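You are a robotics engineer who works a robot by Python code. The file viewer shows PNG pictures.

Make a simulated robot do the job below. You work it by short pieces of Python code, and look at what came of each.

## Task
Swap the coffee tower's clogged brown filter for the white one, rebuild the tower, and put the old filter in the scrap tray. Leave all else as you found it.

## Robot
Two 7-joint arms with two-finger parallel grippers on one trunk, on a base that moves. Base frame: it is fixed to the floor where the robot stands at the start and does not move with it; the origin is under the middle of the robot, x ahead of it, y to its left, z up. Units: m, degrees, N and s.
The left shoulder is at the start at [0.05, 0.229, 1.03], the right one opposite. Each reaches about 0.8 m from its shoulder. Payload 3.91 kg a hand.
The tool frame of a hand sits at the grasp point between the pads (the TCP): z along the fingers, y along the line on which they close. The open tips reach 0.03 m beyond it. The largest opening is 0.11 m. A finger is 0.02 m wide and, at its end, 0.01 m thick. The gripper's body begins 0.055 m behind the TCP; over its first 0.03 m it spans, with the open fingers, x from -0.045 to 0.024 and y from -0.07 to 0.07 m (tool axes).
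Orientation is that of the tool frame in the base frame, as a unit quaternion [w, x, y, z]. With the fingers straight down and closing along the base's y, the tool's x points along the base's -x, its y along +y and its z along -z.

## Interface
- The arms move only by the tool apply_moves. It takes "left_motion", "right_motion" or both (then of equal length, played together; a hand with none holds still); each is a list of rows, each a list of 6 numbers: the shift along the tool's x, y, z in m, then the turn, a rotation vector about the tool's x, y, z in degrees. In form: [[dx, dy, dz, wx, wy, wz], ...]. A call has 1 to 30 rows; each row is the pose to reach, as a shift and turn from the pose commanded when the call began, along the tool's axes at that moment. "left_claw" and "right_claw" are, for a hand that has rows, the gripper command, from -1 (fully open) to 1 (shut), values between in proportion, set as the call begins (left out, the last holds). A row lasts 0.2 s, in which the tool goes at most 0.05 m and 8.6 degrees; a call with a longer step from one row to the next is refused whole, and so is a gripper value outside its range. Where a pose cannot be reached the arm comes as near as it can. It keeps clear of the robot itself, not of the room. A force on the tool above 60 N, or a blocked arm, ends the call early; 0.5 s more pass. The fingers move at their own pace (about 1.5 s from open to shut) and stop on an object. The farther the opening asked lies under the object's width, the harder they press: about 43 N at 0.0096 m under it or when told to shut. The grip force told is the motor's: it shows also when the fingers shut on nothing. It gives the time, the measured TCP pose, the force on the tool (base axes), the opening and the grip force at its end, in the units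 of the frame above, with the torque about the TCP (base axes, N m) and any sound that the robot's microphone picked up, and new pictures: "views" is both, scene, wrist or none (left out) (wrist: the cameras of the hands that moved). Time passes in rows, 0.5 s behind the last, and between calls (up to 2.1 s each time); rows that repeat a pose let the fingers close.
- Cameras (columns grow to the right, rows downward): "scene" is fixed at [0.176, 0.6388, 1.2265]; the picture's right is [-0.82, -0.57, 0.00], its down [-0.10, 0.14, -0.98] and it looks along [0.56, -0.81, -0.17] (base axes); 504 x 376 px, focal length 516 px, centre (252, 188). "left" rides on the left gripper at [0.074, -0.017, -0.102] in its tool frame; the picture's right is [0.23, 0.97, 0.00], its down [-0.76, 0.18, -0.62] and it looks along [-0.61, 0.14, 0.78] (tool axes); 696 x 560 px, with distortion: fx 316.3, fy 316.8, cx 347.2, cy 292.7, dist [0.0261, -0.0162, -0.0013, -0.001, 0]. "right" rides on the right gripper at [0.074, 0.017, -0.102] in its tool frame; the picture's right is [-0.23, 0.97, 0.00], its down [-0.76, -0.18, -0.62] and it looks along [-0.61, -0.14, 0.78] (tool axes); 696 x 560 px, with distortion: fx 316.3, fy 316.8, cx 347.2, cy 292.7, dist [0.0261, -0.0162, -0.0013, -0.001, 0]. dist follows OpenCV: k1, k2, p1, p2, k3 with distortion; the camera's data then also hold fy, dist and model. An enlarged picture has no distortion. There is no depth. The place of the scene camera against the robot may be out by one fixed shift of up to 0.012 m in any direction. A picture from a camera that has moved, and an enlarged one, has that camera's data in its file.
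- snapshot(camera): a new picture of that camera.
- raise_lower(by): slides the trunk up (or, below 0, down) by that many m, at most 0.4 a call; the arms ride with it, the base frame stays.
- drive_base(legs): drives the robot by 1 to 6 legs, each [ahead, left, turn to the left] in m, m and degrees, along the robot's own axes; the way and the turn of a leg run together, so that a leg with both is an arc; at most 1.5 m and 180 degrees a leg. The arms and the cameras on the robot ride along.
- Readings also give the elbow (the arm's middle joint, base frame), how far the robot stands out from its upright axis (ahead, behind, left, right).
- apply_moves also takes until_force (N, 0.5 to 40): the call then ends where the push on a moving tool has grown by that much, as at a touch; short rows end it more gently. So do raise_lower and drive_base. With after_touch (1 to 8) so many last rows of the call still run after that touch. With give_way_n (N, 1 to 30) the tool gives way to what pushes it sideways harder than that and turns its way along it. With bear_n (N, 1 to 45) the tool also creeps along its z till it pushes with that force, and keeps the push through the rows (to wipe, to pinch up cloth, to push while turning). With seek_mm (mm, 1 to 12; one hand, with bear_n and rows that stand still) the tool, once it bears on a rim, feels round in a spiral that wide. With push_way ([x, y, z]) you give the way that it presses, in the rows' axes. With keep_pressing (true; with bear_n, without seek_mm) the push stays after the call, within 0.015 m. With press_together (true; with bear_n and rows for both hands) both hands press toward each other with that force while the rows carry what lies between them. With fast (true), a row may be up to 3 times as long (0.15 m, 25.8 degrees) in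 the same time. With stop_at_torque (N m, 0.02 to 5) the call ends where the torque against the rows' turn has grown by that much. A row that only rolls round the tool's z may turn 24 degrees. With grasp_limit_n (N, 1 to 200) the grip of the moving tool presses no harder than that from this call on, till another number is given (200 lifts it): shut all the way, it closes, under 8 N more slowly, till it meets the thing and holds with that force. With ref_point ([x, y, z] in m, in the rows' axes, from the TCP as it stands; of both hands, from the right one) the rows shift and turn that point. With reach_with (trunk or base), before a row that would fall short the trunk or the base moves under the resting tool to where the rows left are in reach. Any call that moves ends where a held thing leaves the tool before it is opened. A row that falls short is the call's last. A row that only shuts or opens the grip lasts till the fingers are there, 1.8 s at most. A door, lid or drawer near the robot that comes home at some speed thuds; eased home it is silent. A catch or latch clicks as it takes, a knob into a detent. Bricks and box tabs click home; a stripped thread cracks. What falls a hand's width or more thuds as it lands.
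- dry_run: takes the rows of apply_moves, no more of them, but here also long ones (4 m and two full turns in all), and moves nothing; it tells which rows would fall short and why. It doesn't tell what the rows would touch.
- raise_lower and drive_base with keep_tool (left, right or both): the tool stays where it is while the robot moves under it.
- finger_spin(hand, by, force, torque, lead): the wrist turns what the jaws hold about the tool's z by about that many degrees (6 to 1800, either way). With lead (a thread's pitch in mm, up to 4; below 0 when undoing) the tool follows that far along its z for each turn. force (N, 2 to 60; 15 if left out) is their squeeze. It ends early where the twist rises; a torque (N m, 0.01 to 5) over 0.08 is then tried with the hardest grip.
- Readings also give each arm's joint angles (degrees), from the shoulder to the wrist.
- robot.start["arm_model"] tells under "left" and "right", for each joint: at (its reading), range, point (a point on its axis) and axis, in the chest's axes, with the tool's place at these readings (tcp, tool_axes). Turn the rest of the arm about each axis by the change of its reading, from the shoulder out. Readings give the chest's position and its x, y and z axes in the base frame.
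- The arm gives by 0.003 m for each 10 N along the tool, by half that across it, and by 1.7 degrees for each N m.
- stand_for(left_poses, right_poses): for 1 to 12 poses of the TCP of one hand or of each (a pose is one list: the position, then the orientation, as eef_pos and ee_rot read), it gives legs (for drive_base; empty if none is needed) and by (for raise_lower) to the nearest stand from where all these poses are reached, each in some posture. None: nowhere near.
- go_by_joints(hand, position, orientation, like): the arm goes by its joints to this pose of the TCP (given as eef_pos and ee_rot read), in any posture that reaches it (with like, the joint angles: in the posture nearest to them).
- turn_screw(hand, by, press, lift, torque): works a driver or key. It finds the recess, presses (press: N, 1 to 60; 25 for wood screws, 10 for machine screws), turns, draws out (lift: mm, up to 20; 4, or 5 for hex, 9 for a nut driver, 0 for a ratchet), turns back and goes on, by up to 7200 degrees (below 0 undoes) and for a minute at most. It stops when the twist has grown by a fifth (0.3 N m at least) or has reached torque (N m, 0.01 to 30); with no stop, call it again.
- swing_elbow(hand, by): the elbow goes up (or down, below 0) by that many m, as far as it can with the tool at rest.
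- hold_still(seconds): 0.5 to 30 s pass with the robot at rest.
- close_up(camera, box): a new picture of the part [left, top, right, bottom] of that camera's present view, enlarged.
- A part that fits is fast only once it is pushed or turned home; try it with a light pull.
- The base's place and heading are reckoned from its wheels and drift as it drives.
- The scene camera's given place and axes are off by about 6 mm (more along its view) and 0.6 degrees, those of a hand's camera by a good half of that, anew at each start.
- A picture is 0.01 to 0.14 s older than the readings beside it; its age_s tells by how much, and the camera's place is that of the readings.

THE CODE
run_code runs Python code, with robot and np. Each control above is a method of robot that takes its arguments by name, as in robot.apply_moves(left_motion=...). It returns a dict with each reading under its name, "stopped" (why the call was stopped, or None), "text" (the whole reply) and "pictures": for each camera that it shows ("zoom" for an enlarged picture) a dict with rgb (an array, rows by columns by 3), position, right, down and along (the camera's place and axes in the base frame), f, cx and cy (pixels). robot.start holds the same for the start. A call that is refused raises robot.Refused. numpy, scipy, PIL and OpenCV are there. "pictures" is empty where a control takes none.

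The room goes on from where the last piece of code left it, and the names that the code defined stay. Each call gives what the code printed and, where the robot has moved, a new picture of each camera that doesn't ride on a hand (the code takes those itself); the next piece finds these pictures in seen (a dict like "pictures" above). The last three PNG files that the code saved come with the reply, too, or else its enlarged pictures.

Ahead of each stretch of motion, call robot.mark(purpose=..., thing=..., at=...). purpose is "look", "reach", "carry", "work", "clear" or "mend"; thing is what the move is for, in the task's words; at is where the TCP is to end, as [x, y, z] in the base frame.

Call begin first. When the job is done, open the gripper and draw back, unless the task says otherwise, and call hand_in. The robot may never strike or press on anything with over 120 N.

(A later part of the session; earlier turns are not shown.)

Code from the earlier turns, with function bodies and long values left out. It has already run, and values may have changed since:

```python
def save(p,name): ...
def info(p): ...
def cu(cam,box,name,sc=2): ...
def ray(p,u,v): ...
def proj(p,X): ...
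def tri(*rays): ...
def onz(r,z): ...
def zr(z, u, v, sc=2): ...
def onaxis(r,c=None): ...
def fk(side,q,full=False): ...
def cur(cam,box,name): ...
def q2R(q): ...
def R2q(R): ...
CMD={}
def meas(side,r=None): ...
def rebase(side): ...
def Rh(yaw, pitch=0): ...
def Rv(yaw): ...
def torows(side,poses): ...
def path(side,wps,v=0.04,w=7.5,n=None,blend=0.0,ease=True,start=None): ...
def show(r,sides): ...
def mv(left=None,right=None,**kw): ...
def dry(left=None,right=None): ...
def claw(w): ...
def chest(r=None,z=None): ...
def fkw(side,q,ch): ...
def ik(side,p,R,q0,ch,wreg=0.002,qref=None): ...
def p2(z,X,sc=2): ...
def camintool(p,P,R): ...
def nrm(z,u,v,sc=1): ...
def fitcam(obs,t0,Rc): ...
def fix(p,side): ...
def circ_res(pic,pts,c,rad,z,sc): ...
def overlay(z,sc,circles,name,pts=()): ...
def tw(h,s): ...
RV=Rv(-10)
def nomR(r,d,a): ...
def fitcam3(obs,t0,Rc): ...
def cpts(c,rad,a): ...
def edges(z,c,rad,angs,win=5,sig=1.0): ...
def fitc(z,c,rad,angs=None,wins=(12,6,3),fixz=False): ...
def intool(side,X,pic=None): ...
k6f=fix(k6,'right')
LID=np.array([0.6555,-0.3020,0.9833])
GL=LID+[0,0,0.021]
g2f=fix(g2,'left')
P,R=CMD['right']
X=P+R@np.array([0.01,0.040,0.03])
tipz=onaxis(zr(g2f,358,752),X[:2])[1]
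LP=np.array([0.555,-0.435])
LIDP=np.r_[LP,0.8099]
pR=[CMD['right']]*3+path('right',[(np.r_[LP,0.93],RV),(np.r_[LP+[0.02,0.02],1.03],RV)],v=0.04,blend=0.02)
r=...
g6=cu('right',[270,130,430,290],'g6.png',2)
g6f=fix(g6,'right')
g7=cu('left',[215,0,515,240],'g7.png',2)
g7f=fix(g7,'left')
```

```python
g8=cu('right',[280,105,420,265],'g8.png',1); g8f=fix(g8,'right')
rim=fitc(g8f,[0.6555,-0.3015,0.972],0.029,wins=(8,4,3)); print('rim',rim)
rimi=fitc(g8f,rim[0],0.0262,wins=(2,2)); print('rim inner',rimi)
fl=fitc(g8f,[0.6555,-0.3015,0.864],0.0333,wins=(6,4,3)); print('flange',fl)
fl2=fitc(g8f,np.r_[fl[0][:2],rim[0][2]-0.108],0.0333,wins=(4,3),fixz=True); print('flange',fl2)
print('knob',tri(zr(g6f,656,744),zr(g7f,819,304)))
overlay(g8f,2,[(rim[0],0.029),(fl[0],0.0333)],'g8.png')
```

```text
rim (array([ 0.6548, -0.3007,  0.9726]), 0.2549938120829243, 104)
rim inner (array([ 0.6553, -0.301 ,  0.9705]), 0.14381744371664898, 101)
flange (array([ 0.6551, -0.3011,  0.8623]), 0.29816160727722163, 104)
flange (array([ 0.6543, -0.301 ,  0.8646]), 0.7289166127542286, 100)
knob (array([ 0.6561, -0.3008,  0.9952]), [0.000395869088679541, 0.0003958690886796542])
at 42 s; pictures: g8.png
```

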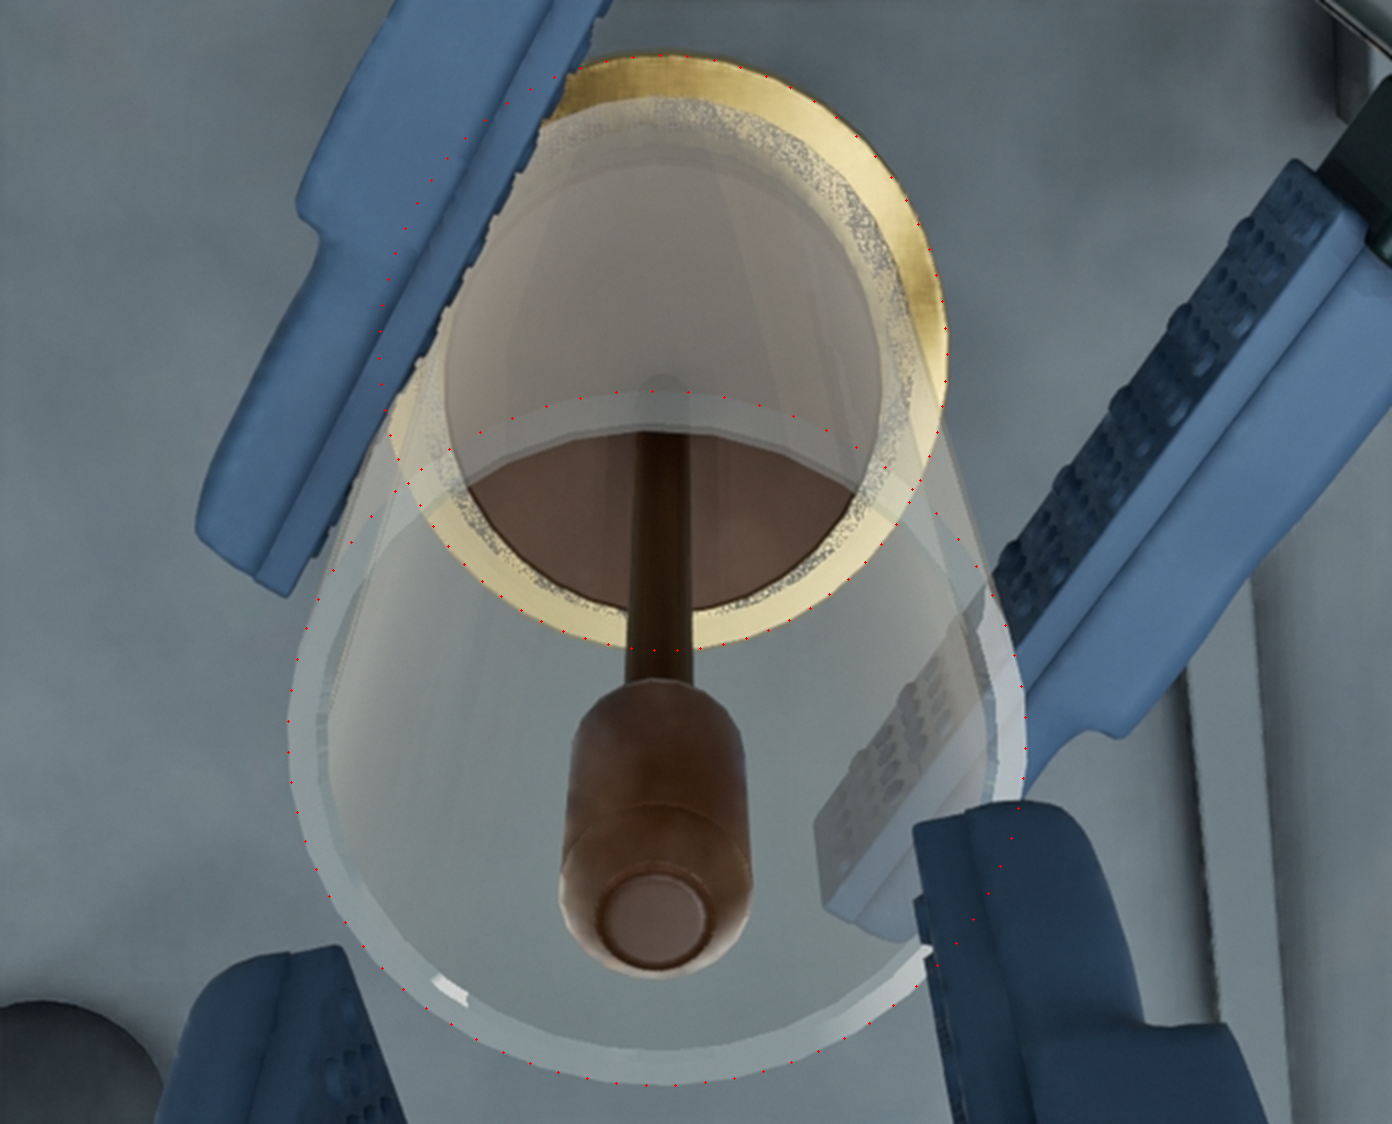

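```python
GK=np.array([0.6553,-0.3017,1.0055])
robot.mark(purpose='reach',thing='brown filter',at=GK.tolist())
r=mv(right=path('right',[(GK,RV)],v=0.015))
r=mv(right=[CMD['right']]*4,right_claw=1,grasp_limit_n=30)
g9=cu('right',[280,150,410,320],'g9.png',1); g9f=fix(g9,'right')
if 0.009<r['right_gripper_width']<0.017:
    robot.mark(purpose='carry',thing='brown filter',at=(GK+[0,0,0.12]).tolist())
    r=mv(right=path('right',[(GK+[0,0,0.12],RV)],v=0.01),until_force=6,views='wrist')
    save(r['pictures']['right'],'r9.png'); print(r['left_ft_force'])
    g10=cu('left',[215,0,515,240],'g10.png',1); g10f=fix(g10,'left')
```

```text
right pos [ 0.6543 -0.3004  1.0048] err [-0.001   0.0013 -0.0007] rot err [ 0.02  0.23 -0.1 ] F [0.1, -0.4, -0.5] T [0.04, 0.0, -0.02] w 0.0355 g 0.1 q [104.1, 21.1, -109.6, 90.3, -76.3, 76.0, -114.8] elbow [0.4711, -0.5296, 1.263]
t 43.5 stopped None chest [0.1963, -0.1519, 1.1974]
  > right joints allow a turn about the tool's z of: [300.0, -50.0]
right pos [ 0.6557 -0.3007  1.0044] err [ 0.0004  0.001  -0.0011] rot err [ 0.11 -0.01 -0.1 ] F [-0.2, 0.2, 0.4] T [-0.01, 0.03, 0.03] w 0.0128 g 27.7 q [104.1, 21.5, -109.6, 90.6, -76.6, 75.7, -114.7] elbow [0.4703, -0.5309, 1.2627]
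t 45.3 stopped None chest [0.1963, -0.1519, 1.1974]
  > right joints allow a turn about the tool's z of: [300.0, -50.0]
right pos [ 0.6563 -0.301   1.1242] err [ 0.001   0.0007 -0.0013] rot err [ 0.22 -0.13 -0.1 ] F [-0.3, 0.1, 0.6] T [0.0, -0.02, 0.02] w 0.0128 g 27.6 q [113.8, 21.6, -102.5, 86.5, -67.8, 88.0, -117.8] elbow [0.4563, -0.5284, 1.3169]
t 50.5 stopped None chest [0.1963, -0.151, 1.2018]
  > right joints allow a turn about the tool's z of: [310.0, -50.0]
[0.2, 0.5, -1.8]
at 51 s; pictures: scene, g9.png, r9.png, g10.png
```

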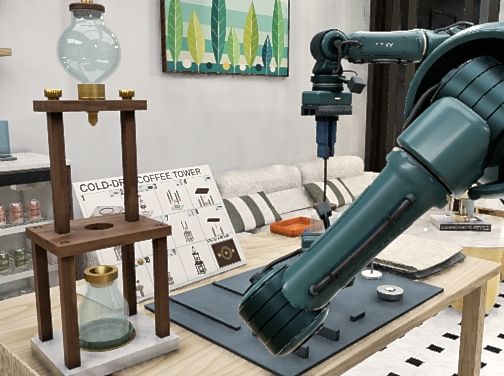

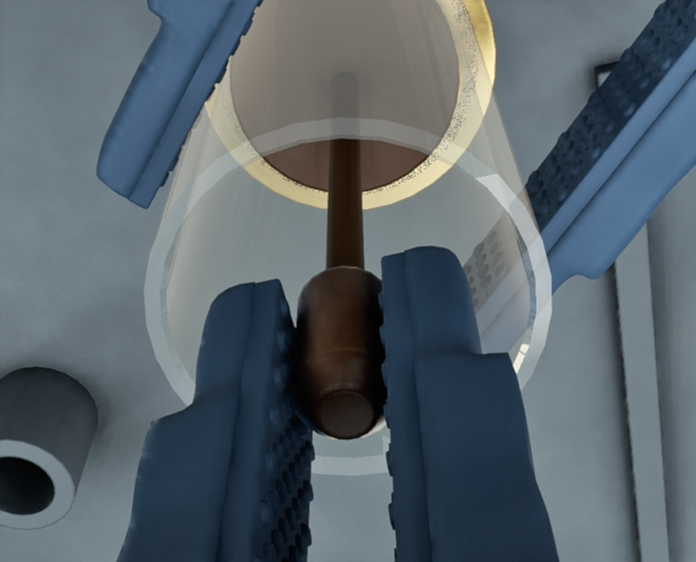

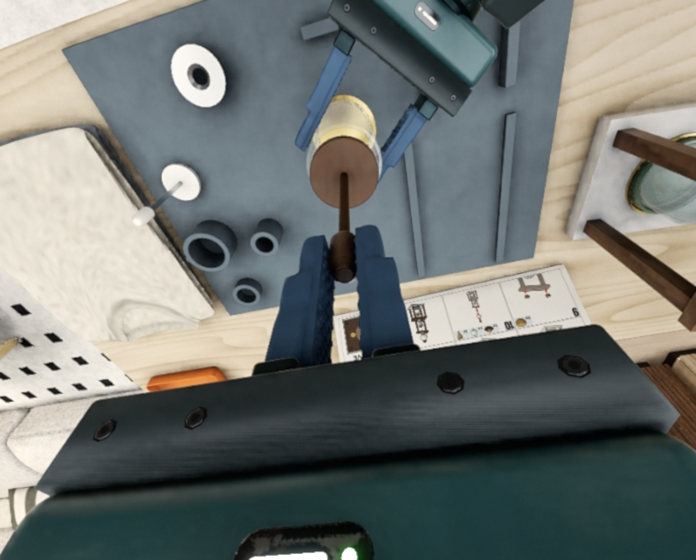

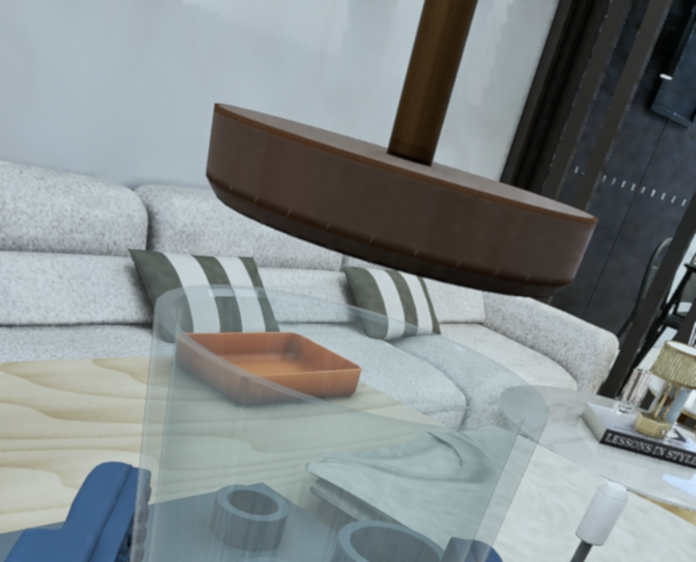

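```python
ref=cu('right',[290,85,400,220],'ref.png',1); reff=fix(ref,'right')
c=fitc(reff,[0.6553,-0.301,0.994],0.025,wins=(15,8,4,3)); print('brown disc top',c,intool('right',c[0],reff)); DISCREF=intool('right',c[0],reff)
c=fitc(g10f,[0.6553,-0.3015,0.994],0.025,wins=(8,4,3)); print('brown disc top (left cam)',c,intool('left',c[0],g10f))
OP=np.array([0.665,-0.44])
robot.mark(purpose='carry',thing='brown filter',at=[*OP,0.91])
pR=path('right',[(np.array([0.66,-0.37,1.128]),RV),(np.r_[OP,1.07],RV),(np.r_[OP,0.924],RV)],v=0.03,blend=0.025)
r=mv(right=pR)
if not r['stopped']:
    r=mv(right=path('right',[(np.r_[OP,0.903],RV)],v=0.003,ease=False),until_force=2.5,views='wrist')
    save(r['pictures']['right'],'r10.png')
    w1=cu('right',[60,130,260,330],'w1.png',2); w1f=fix(w1,'right')
```

```text
brown disc top (array([ 0.6552, -0.3021,  0.9915]), 0.31251283850578315, 115) [ 0.0002 -0.0008  0.1331]
brown disc top (left cam) (array([ 0.658 , -0.3042,  0.9944]), 0.5296582367561145, 120) [0.0656 0.0007 0.0187]
right pos [ 0.6654 -0.4391  0.9231] err [ 0.0004  0.0009 -0.0009] rot err [ 0.1  -0.12 -0.1 ] F [-0.5, -0.5, -0.2] T [0.02, -0.01, 0.01] w 0.0128 g 28.2 q [95.9, 36.5, -114.6, 86.8, -83.6, 69.1, -131.8] elbow [0.4306, -0.5996, 1.2183]
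t 53.3 stopped None chest [0.197, -0.1521, 1.1988]
  > right joints allow a turn about the tool's z of: [310.0, -40.0]
right pos [ 0.6643 -0.4398  0.9076] err [-0.0007  0.0002  0.0046] rot err [ 0.1  -0.12 -0.1 ] F [-0.8, 0.3, -0.9] T [-0.02, 0.02, 0.01] w 0.0128 g 27.7 q [94.1, 36.1, -114.9, 86.0, -84.7, 67.6, -131.8] elbow [0.4326, -0.5983, 1.2064]
t 55.4 stopped stopped in row 8 (right hand): the force on the tool changed by as much as was asked; the commanded pose now lies on the row's line, as far along as the tool got chest [0.1969, -0.152, 1.1988]
  > right joints allow a turn about the tool's z of: [310.0, -40.0]
  > stopped in row 8 (right hand): the force on the tool changed by as much as was asked; the commanded pose now lies on the row's line, as far along as the tool got
at 55 s; pictures: scene, ref.png, r10.png, w1.png
```

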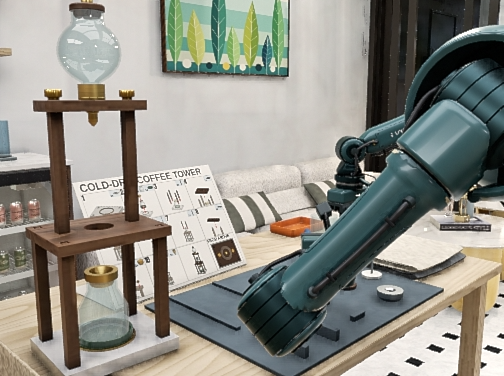

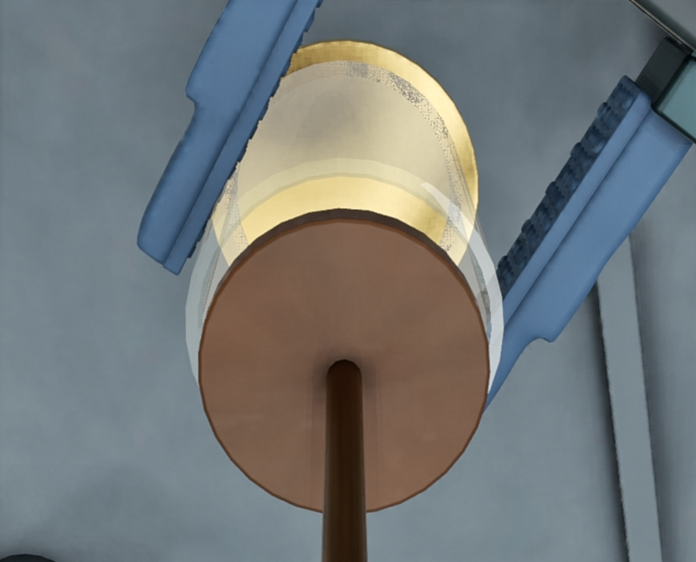

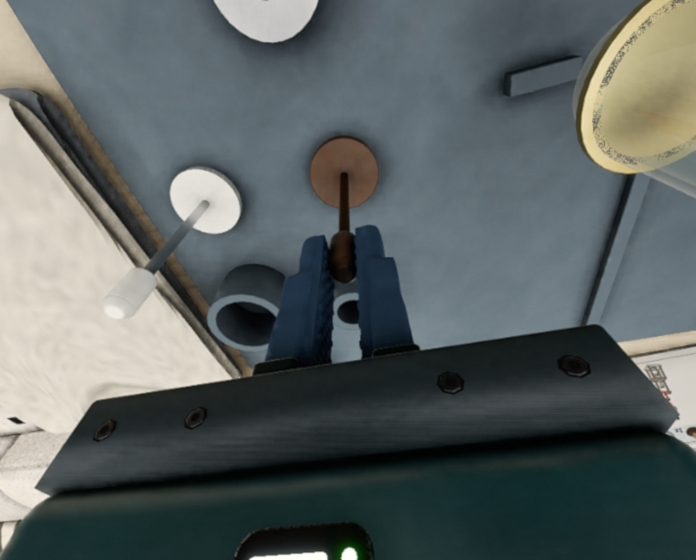

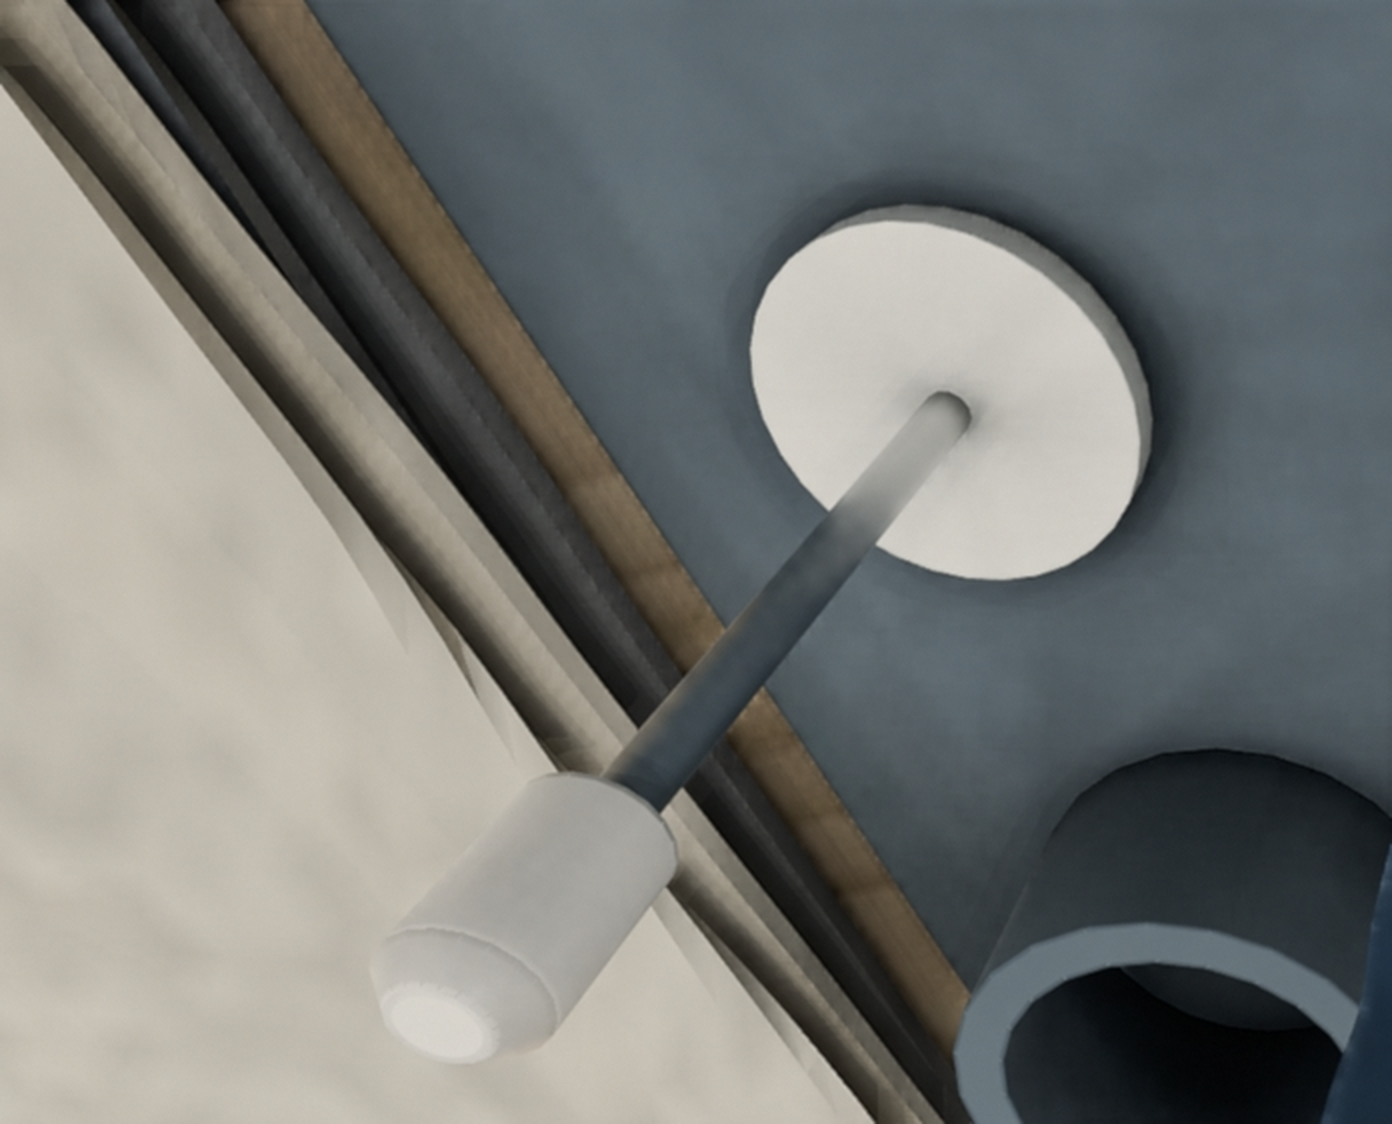

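```python
print(fitc(w1f,[0.64,-0.545,0.778],0.0248,wins=(15,8,4,3)),fitc(w1f,[0.64,-0.545,0.778],0.0248,wins=(15,8,4,3),fixz=True))
print(onz(zr(w1f,440,1021),0.898), tri(zr(w1f,440,1021),zr(k6f,160,466,1),zr(g2f,1228,965)))
WP=fitc(w1f,[0.64,-0.545,0.778],0.0248,wins=(15,8,4,3),fixz=True)[0][:2]
CMD['right']=(np.r_[OP,0.9083],RV)
robot.mark(purpose='clear',thing='brown filter',at=[*OP,0.95])
r=mv(right=[CMD['right']]*3+path('right',[(np.r_[OP,0.95],RV)],v=0.02),right_claw=claw(0.036))
robot.mark(purpose='reach',thing='white filter',at=[*WP,0.908])
r=mv(right=path('right',[(np.r_[(OP+WP)/2,0.962],RV),(np.r_[WP,0.945],RV)],v=0.03,blend=0.02),views='wrist')
w2=cu('right',[280,105,420,290],'w2.png',2); w2f=fix(w2,'right')
c=fitc(w2f,np.r_[WP,0.778],0.0248,wins=(15,8,4,3)); print(c,intool('right',c[0],w2f),intool('right',c[0]))
```

```text
(array([ 0.6417, -0.5433,  0.7788]), 0.24565005009653076, 120) (array([ 0.6418, -0.5438,  0.778 ]), 0.2512935374381412, 120)
[ 0.6427 -0.5448  0.898 ] (array([ 0.6431, -0.5455,  0.8971]), [0.00027161584581363165, 0.0022055705928246214, 0.0022143763439908663])
right pos [ 0.6653 -0.4395  0.9491] err [ 0.0003  0.0005 -0.0009] rot err [ 0.1  -0.12 -0.1 ] F [1.1, -0.1, -0.1] T [-0.01, 0.02, -0.02] w 0.0355 g 0.1 q [98.1, 37.5, -112.9, 88.1, -82.5, 72.2, -131.8] elbow [0.4305, -0.5988, 1.2302]
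t 57.5 stopped None chest [0.1969, -0.152, 1.1988]
  > right joints allow a turn about the tool's z of: [310.0, -40.0]
right pos [ 0.6421 -0.5414  0.9456] err [0.0003 0.0024 0.0006] rot err [ 0.23 -0.02 -0.1 ] F [0.4, -0.5, 0.3] T [-0.02, 0.0, -0.01] w 0.0355 g 0.2 q [100.5, 50.3, -116.2, 87.8, -82.1, 72.1, -145.2] elbow [0.3715, -0.6461, 1.222]
t 59.0 stopped None chest [0.1955, -0.1512, 1.1944]
  > right joints allow a turn about the tool's z of: [320.0, -20.0]
(array([ 0.6414, -0.5418,  0.7771]), 0.24224872368579586, 119) [-0.0004 -0.001   0.1677] [0.0008 0.0019 0.1679]
at 59 s; pictures: scene, w2.png
```

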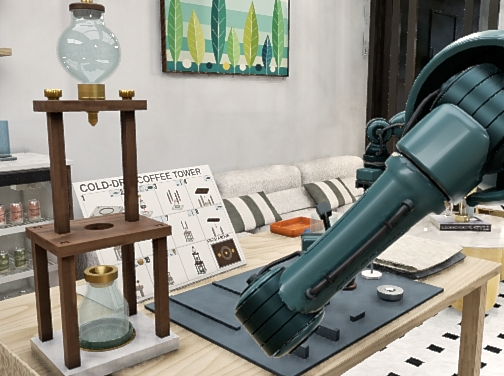

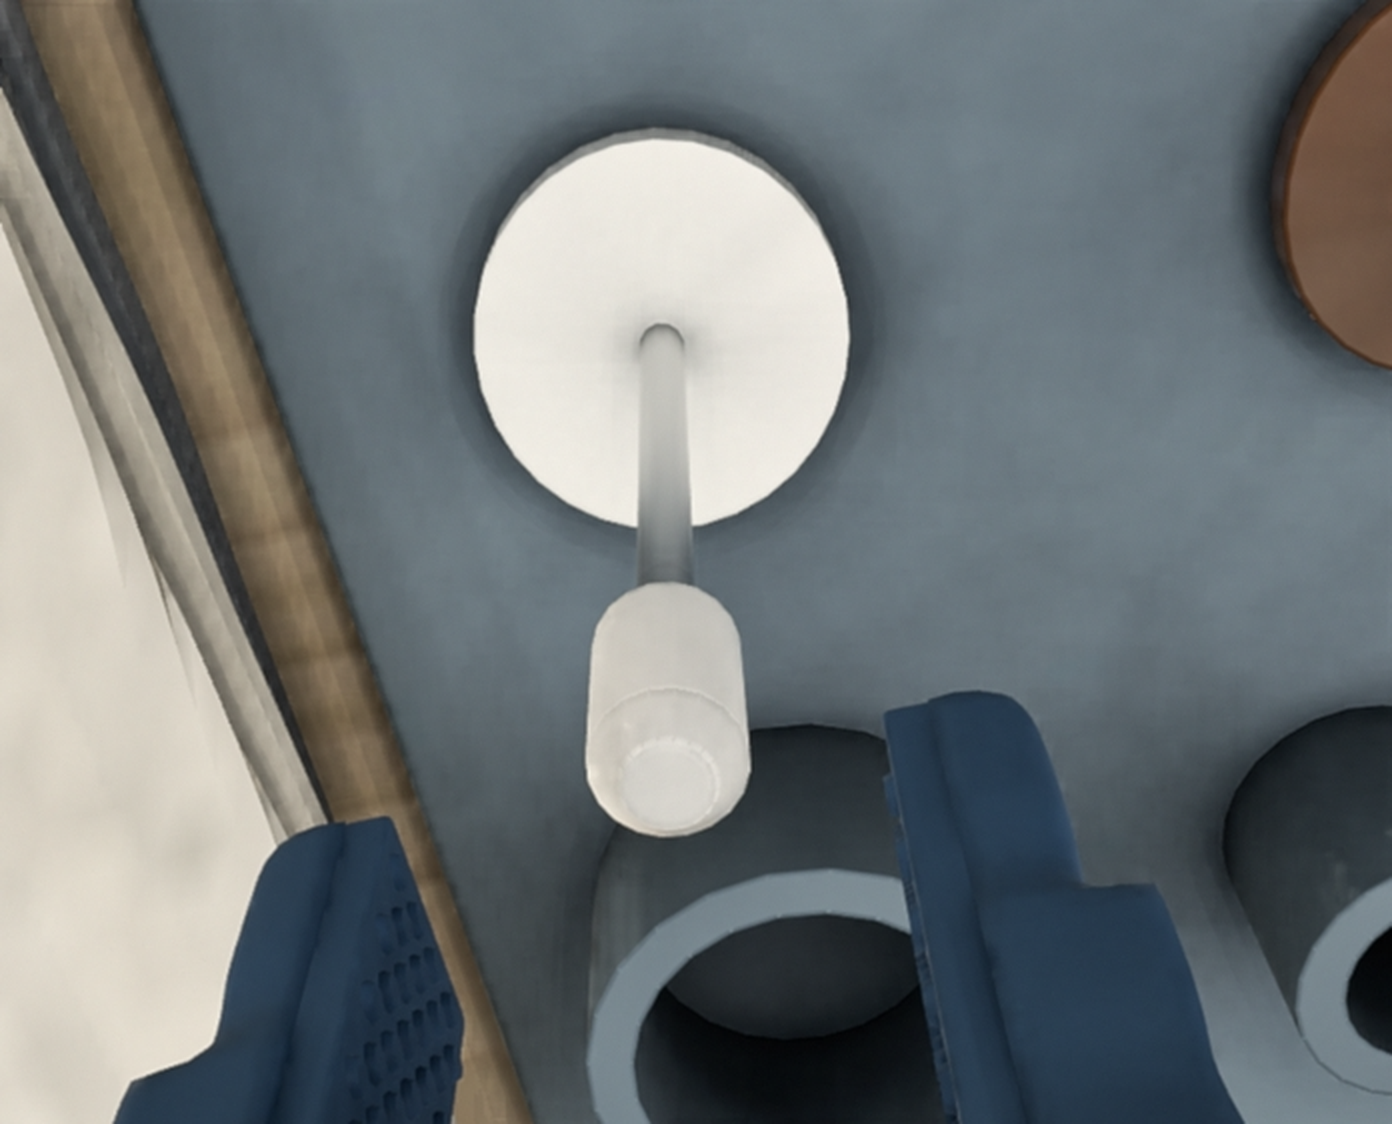

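```python
r=mv(right=path('right',[(np.r_[WP+[0,0.0005],0.908],RV)],v=0.015))
r=mv(right=[CMD['right']]*4,right_claw=1,grasp_limit_n=30)
if 0.009<r['right_gripper_width']<0.017:
    robot.mark(purpose='carry',thing='white filter',at=GK.tolist())
    pR=path('right',[(np.r_[WP,1.06],RV),(np.array([0.648,-0.46,1.125]),RV),(np.array([0.6553,-0.34,1.135]),RV),(GK+[0,0,0.12],RV)],v=0.03,blend=0.025)
    r=mv(right=pR,views='wrist')
    w3=cu('right',[290,85,400,220],'w3.png',1); w3f=fix(w3,'right')
    c=fitc(w3f,[0.6553,-0.301,0.994],0.025,wins=(15,8,4,3)); print('white disc top',c,intool('right',c[0],w3f),DISCREF)
    w4=cu('left',[215,0,515,240],'w4.png',1); w4f=fix(w4,'left')
    c=fitc(w4f,[0.658,-0.304,0.994],0.025,wins=(8,4,3)); print('white disc top (left cam)',c,intool('left',c[0],w4f))
```

```text
right pos [ 0.6429 -0.5423  0.9066] err [ 0.0011  0.001  -0.0014] rot err [ 0.11 -0.01 -0.1 ] F [-0.4, -0.2, 0.0] T [0.01, 0.0, -0.02] w 0.0355 g 0.0 q [95.9, 49.0, -116.8, 85.9, -84.0, 67.9, -145.2] elbow [0.3818, -0.6433, 1.209]
t 60.2 stopped None chest [0.1954, -0.1512, 1.1944]
  > right joints allow a turn about the tool's z of: [320.0, -20.0]
right pos [ 0.6428 -0.5419  0.9063] err [ 0.001   0.0014 -0.0017] rot err [ 0.23 -0.02 -0.1 ] F [-0.8, -0.9, 0.3] T [-0.04, -0.02, 0.0] w 0.0129 g 24.8 q [95.9, 49.0, -116.7, 85.8, -83.9, 68.0, -145.2] elbow [0.3818, -0.6433, 1.209]
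t 61.9 stopped None chest [0.1954, -0.1512, 1.1944]
  > right joints allow a turn about the tool's z of: [320.0, -20.0]
right pos [ 0.6551 -0.3021  1.1233] err [-0.0002 -0.0004 -0.0022] rot err [ 0.23 -0.02 -0.21] F [0.5, -0.3, -0.7] T [0.03, 0.01, 0.01] w 0.0129 g 24.4 q [115.4, 21.4, -103.7, 86.3, -66.2, 87.7, -118.2] elbow [0.4525, -0.5271, 1.3164]
t 65.3 stopped None chest [0.1955, -0.1513, 1.1944]
  > right joints allow a turn about the tool's z of: [310.0, -50.0]
white disc top (array([ 0.657 , -0.3025,  0.9916]), 0.2513802991987454, 116) [-0.0013 -0.001   0.1318] [ 0.0002 -0.0008  0.1331]
white disc top (left cam) (array([ 0.6545, -0.293 ,  0.9936]), 0.69716974990444, 109) [ 0.0648 -0.0029  0.0075]
at 65 s; pictures: scene, w3.png, w4.png
```

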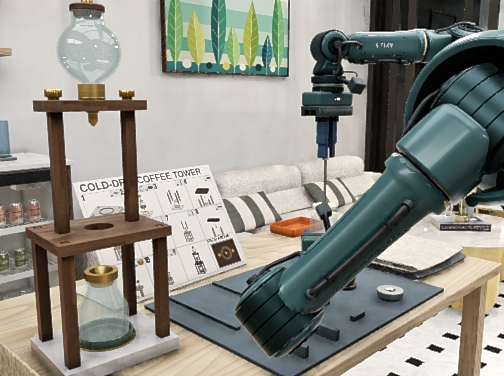

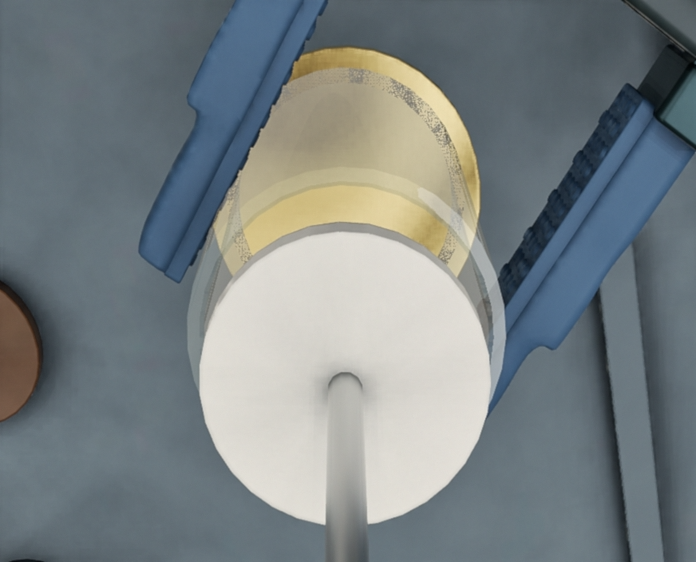

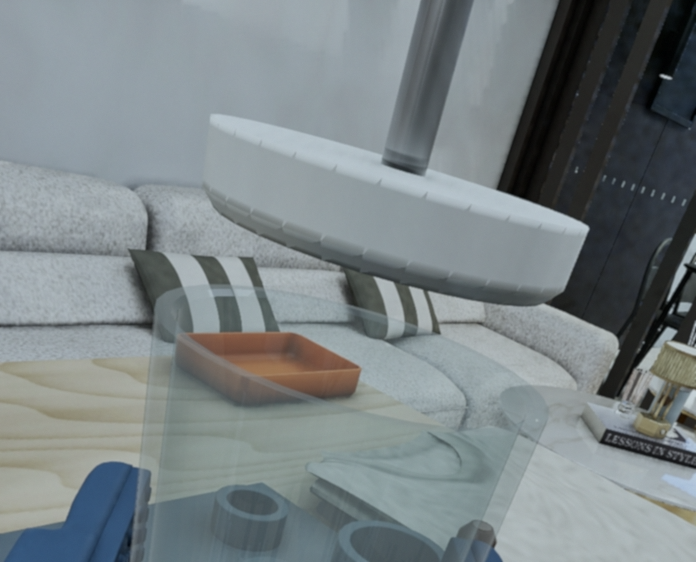

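```python
GW=GK+np.array([-0.001,0.0002,0])
robot.mark(purpose='carry',thing='white filter',at=GW.tolist())
pR=[(GW+[0,0,h],RV) for h in [0.116,0.111,0.107,0.103,0.098,0.09,0.08,0.07,0.06,0.05,0.04,0.03,0.02,0.012,0.007,0.004,0.001,-0.002,-0.005]]
r=mv(right=pR,until_force=3,views='wrist'); print(r['left_ft_force'],r['left_eef_pos'])
w5=cu('left',[215,0,515,240],'w5.png',1); w5f=fix(w5,'left')
w6=cu('left',[240,190,450,360],'w6.png',1)
w7=cu('right',[280,110,410,320],'w7.png',1)
```

```text
right pos [ 0.6557 -0.3011  1.0037] err [0.0014 0.0004 0.0032] rot err [ 0.24  0.09 -0.1 ] F [0.3, -1.3, 1.2] T [0.0, 0.03, -0.03] w 0.0129 g 24.0 q [105.1, 21.3, -110.4, 90.6, -75.5, 75.3, -115.0] elbow [0.4721, -0.5315, 1.2627]
t 71.4 stopped stopped in row 19 (right hand): the force on the tool changed by as much as was asked; the commanded pose now lies on the row's line, as far along as the tool got chest [0.1955, -0.1513, 1.1942]
  > right joints allow a turn about the tool's z of: [300.0, -50.0]
  > stopped in row 19 (right hand): the force on the tool changed by as much as was asked; the commanded pose now lies on the row's line, as far along as the tool got
[-0.2, -0.2, -4.3] [0.6473, -0.2907, 0.9289]
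at 71 s; pictures: scene, w5.png, w6.png, w7.png
```

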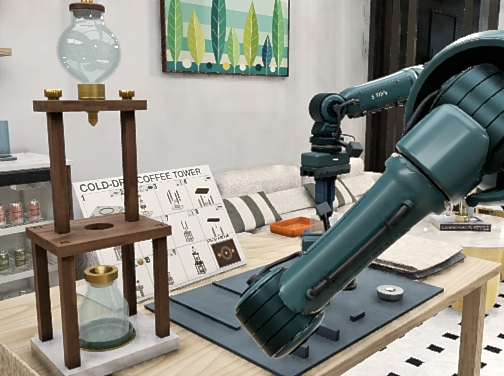

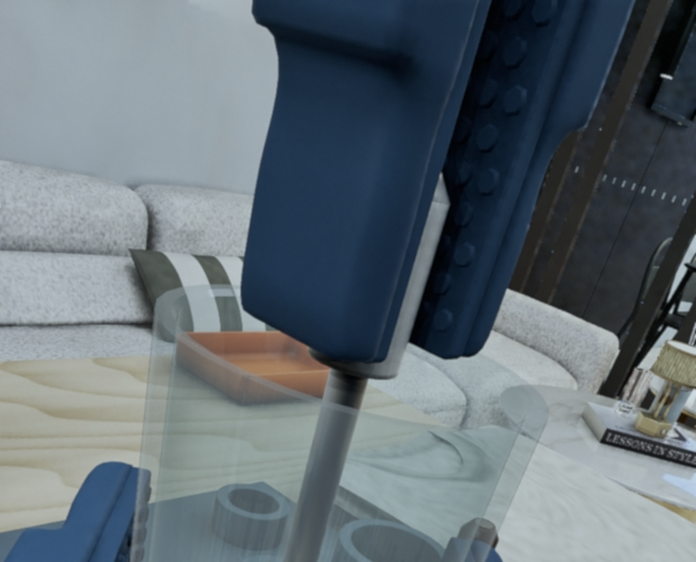

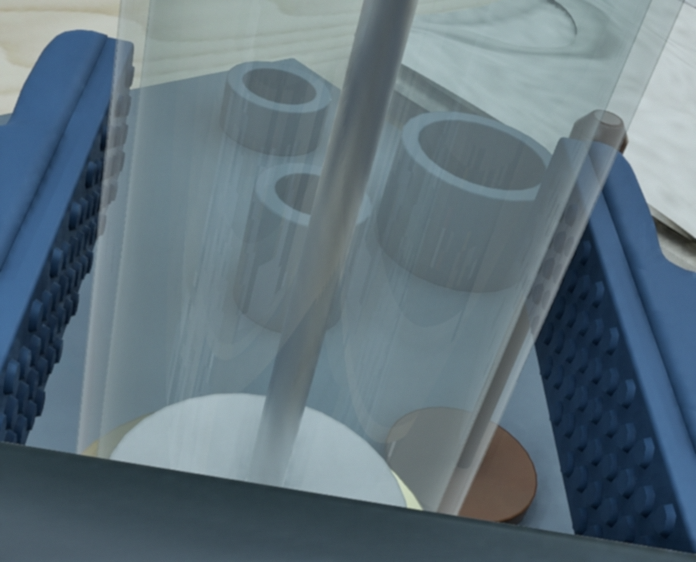

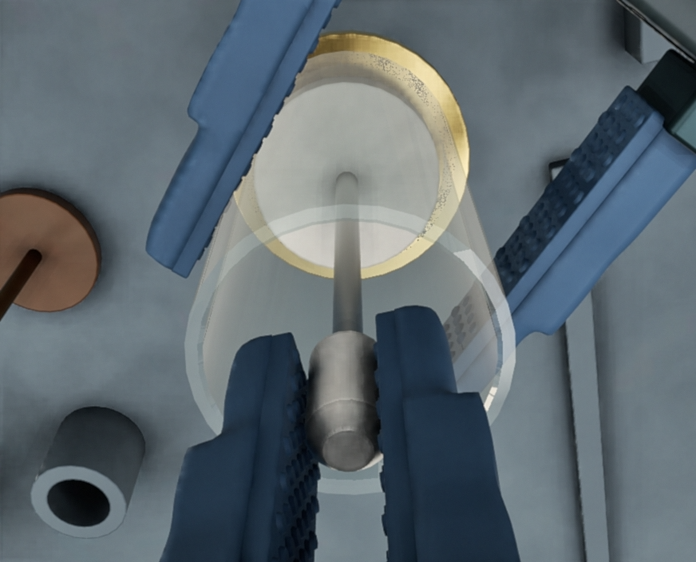

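```python
CMD['right']=(np.r_[GW[:2],1.0045],RV)
robot.mark(purpose='clear',thing='white filter',at=[*GW[:2],1.045])
r=mv(right=[CMD['right']]*3+path('right',[(np.r_[GW[:2],1.045],RV)],v=0.02),right_claw=claw(0.036))
w8=cu('left',[215,0,515,240],'w8.png',1)
robot.mark(purpose='reach',thing='chamber lid',at=LIDP.tolist())
pR=path('right',[(np.array([0.625,-0.345,1.052]),RV),(np.r_[LP+[0.015,0.015],1.01],RV),(np.r_[LP,0.93],RV),(np.r_[LP,0.845],RV)],v=0.035,blend=0.025)
r=mv(right=pR,right_claw=claw(0.076),views='wrist')
w9=cu('right',[260,130,440,300],'w9.png',1); w9f=fix(w9,'right')
c=fitc(w9f,np.r_[LP,0.79],0.029,wins=(20,8,4,3)); print('lid',c,intool('right',c[0],w9f),intool('right',c[0]))
```

```text
right pos [ 0.6545 -0.3014  1.0453] err [0.0002 0.0001 0.0003] rot err [ 0.24  0.09 -0.1 ] F [-0.3, -0.4, -0.2] T [-0.02, 0.01, -0.01] w 0.0358 g 0.2 q [108.5, 21.9, -107.6, 90.3, -72.5, 79.7, -115.8] elbow [0.4641, -0.5306, 1.2819]
t 73.4 stopped None chest [0.1955, -0.1512, 1.1942]
  > right joints allow a turn about the tool's z of: [310.0, -50.0]
right pos [ 0.5549 -0.4349  0.842 ] err [-0.0001  0.0001 -0.003 ] rot err [ 0.12  0.1  -0.1 ] F [0.7, -0.6, -0.8] T [0.02, -0.01, -0.02] w 0.0757 g 0.1 q [92.1, 45.8, -124.1, 108.6, -99.7, 58.6, -114.8] elbow [0.3918, -0.6346, 1.1922]
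t 76.0 stopped None chest [0.1959, -0.1526, 1.1954]
  > right joints allow a turn about the tool's z of: [290.0, -60.0]
lid (array([ 0.5539, -0.434 ,  0.7892]), 0.2514788598639357, 120) [ 0.0007 -0.0009  0.0543] [0.0012 0.0008 0.0558]
at 76 s; pictures: scene, w8.png, w9.png
```

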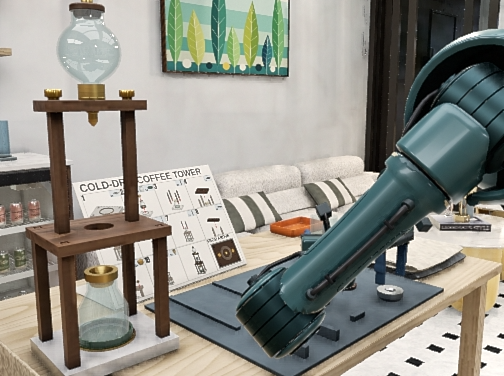

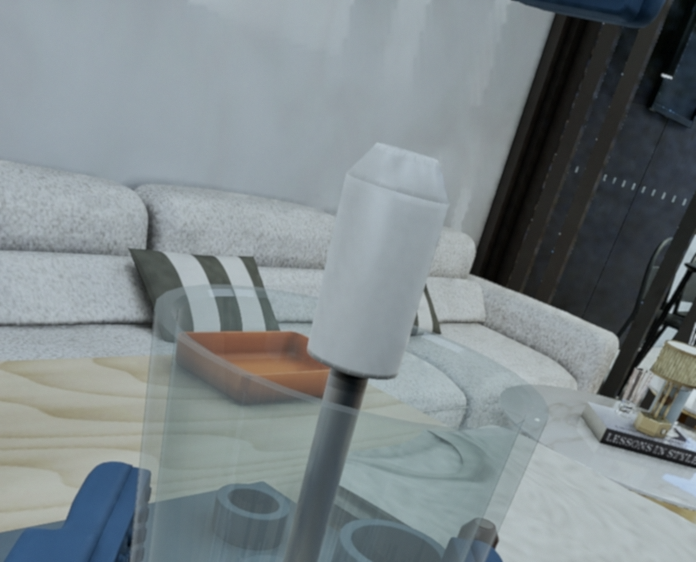

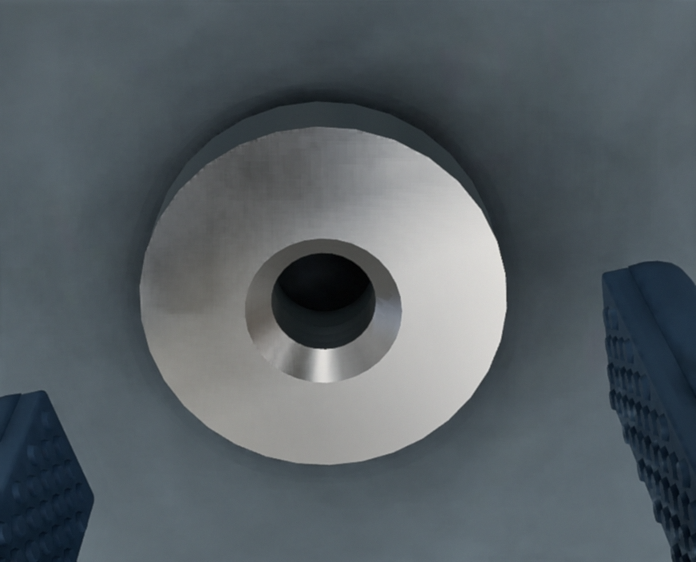

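```python
r=mv(right=path('right',[(np.r_[LP+[-0.0003,-0.0004],0.8112],RV)],v=0.015))
r=mv(right=[CMD['right']]*4,right_claw=1,grasp_limit_n=30)
if 0.053<r['right_gripper_width']<0.061:
    robot.mark(purpose='carry',thing='chamber lid',at=GL.tolist())
    pR=path('right',[(np.r_[LP,0.93],RV),(np.r_[LP+[0.015,0.015],1.025],RV),(np.array([0.63,-0.335,1.06]),RV),(GL+[-0.0005,0,0.043],RV)],v=0.03,blend=0.025)
    r=mv(right=pR,views='wrist')
    x1=cu('right',[240,130,470,330],'x1.png',1); x1f=fix(x1,'right')
    c=fitc(x1f,LID+[0,0,0.043],0.029,wins=(15,8,4,3)); print('lid',c,intool('right',c[0],x1f))
    x2=cu('left',[215,0,515,240],'x2.png',2); x2f=fix(x2,'left')
```

```text
right pos [ 0.5538 -0.4342  0.8089] err [-0.0009  0.0012 -0.0023] rot err [ 0.12  0.1  -0.1 ] F [0.4, 1.4, 0.0] T [0.0, -0.03, -0.02] w 0.0757 g 0.1 q [87.6, 43.9, -124.8, 105.2, -102.7, 55.4, -114.3] elbow [0.4008, -0.6273, 1.1748]
t 77.2 stopped None chest [0.1958, -0.1525, 1.1954]
  > right joints allow a turn about the tool's z of: [290.0, -60.0]
right pos [ 0.5542 -0.4344  0.8085] err [-0.0005  0.001  -0.0027] rot err [ 0.12  0.1  -0.1 ] F [-0.1, -0.3, 1.0] T [0.0, 0.0, 0.02] w 0.0571 g 27.8 q [87.5, 43.9, -124.8, 105.0, -102.7, 55.3, -114.3] elbow [0.4016, -0.6258, 1.1722]
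t 78.7 stopped None chest [0.1957, -0.1525, 1.1954]
  > right joints allow a turn about the tool's z of: [290.0, -60.0]
right pos [ 0.6568 -0.301   1.0467] err [ 0.0018  0.001  -0.0006] rot err [ 0.12  0.1  -0.1 ] F [-0.2, -0.6, -0.4] T [-0.02, 0.0, 0.01] w 0.0571 g 27.4 q [108.8, 21.7, -108.0, 89.8, -72.0, 79.6, -116.2] elbow [0.4652, -0.5293, 1.283]
t 81.9 stopped None chest [0.1958, -0.1525, 1.1955]
  > right joints allow a turn about the tool's z of: [310.0, -50.0]
lid (array([ 0.6553, -0.3022,  1.0261]), 0.2756164732847943, 120) [-0.0003  0.0001  0.0211]
at 82 s; pictures: scene, x1.png, x2.png
```

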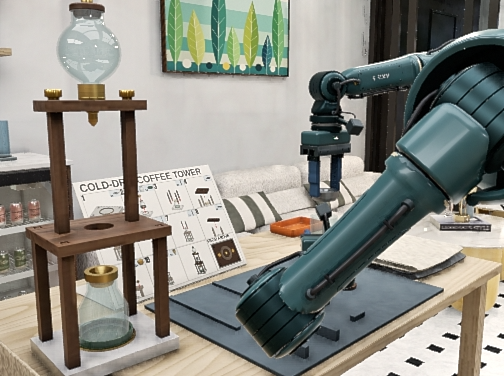

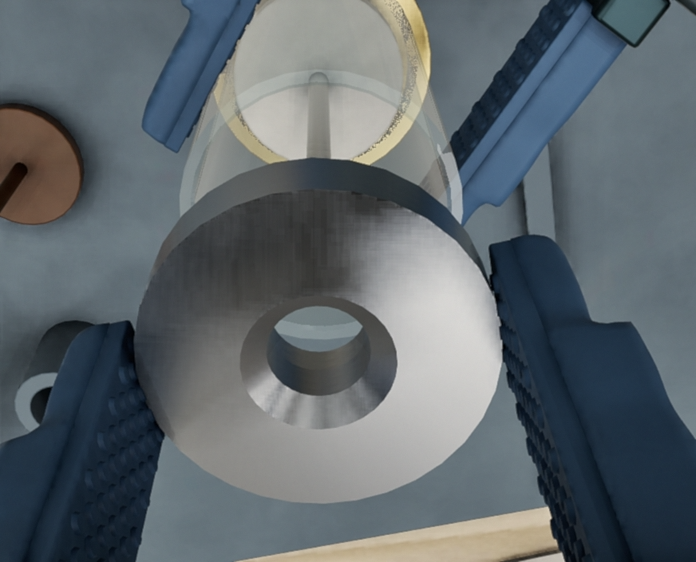

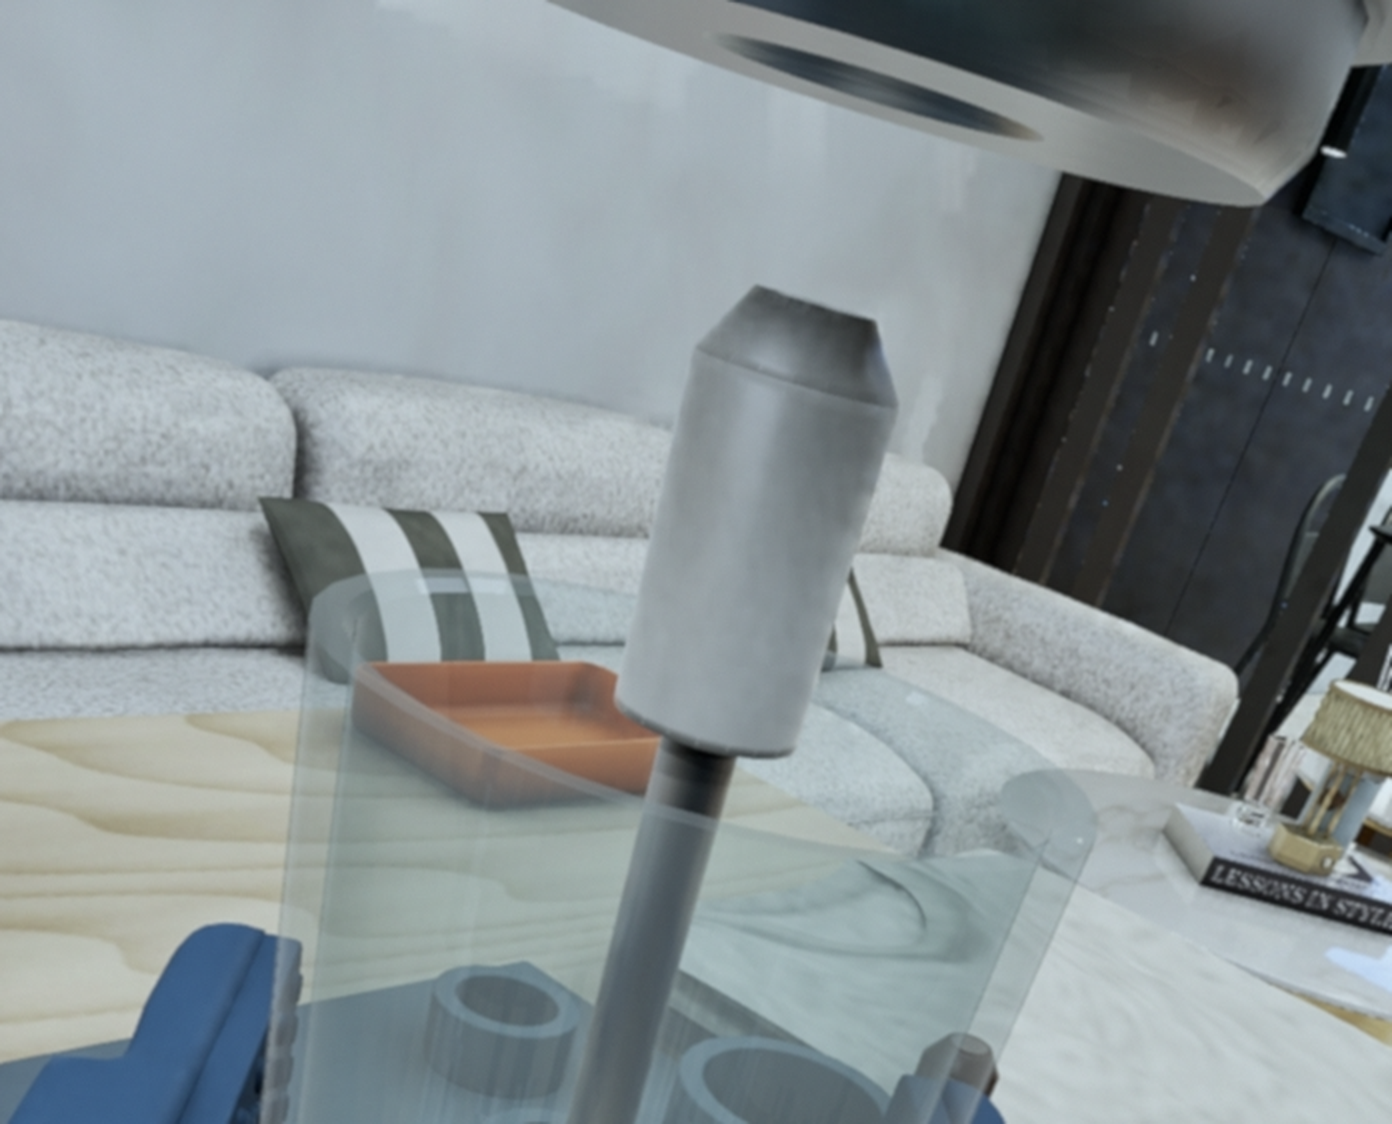

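```python
GL2=GL+np.array([-0.0005,0.0005,0])
pR=[(GL2+[0,0,h],RV) for h in [0.038,0.033,0.028,0.023,0.018,0.013,0.009,0.005,0.002,-0.001,-0.004]]
r=mv(right=pR,until_force=4,views='wrist'); print(r['left_ft_force'],r['left_eef_pos'])
x3=cu('left',[215,0,515,240],'x3.png',2); x3f=fix(x3,'left')
c=fitc(x3f,LID,0.029,angs=np.r_[0:360:3.]); print('lid (left cam)',c,intool('left',c[0],x3f))
```

```text
right pos [ 0.6536 -0.3003  1.0031] err [-0.0014  0.0012  0.0028] rot err [ 0.24  0.09 -0.1 ] F [-0.8, -0.2, -0.7] T [0.0, -0.01, 0.04] w 0.0571 g 27.4 q [104.5, 21.4, -110.0, 90.6, -76.0, 75.4, -114.8] elbow [0.4693, -0.5289, 1.2637]
t 84.9 stopped stopped in row 11 (right hand): the force on the tool changed by as much as was asked; the commanded pose now lies on the row's line, as far along as the tool got chest [0.1958, -0.1526, 1.1954]
  > right joints allow a turn about the tool's z of: [300.0, -50.0]
  > stopped in row 11 (right hand): the force on the tool changed by as much as was asked; the commanded pose now lies on the row's line, as far along as the tool got
[0.0, -0.3, -4.1] [0.6467, -0.2897, 0.9275]
lid (left cam) (array([ 0.6572, -0.303 ,  0.9831]), 0.8312340334828227, 41) [0.0566 0.0002 0.0175]
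at 85 s; pictures: scene, x3.png
```

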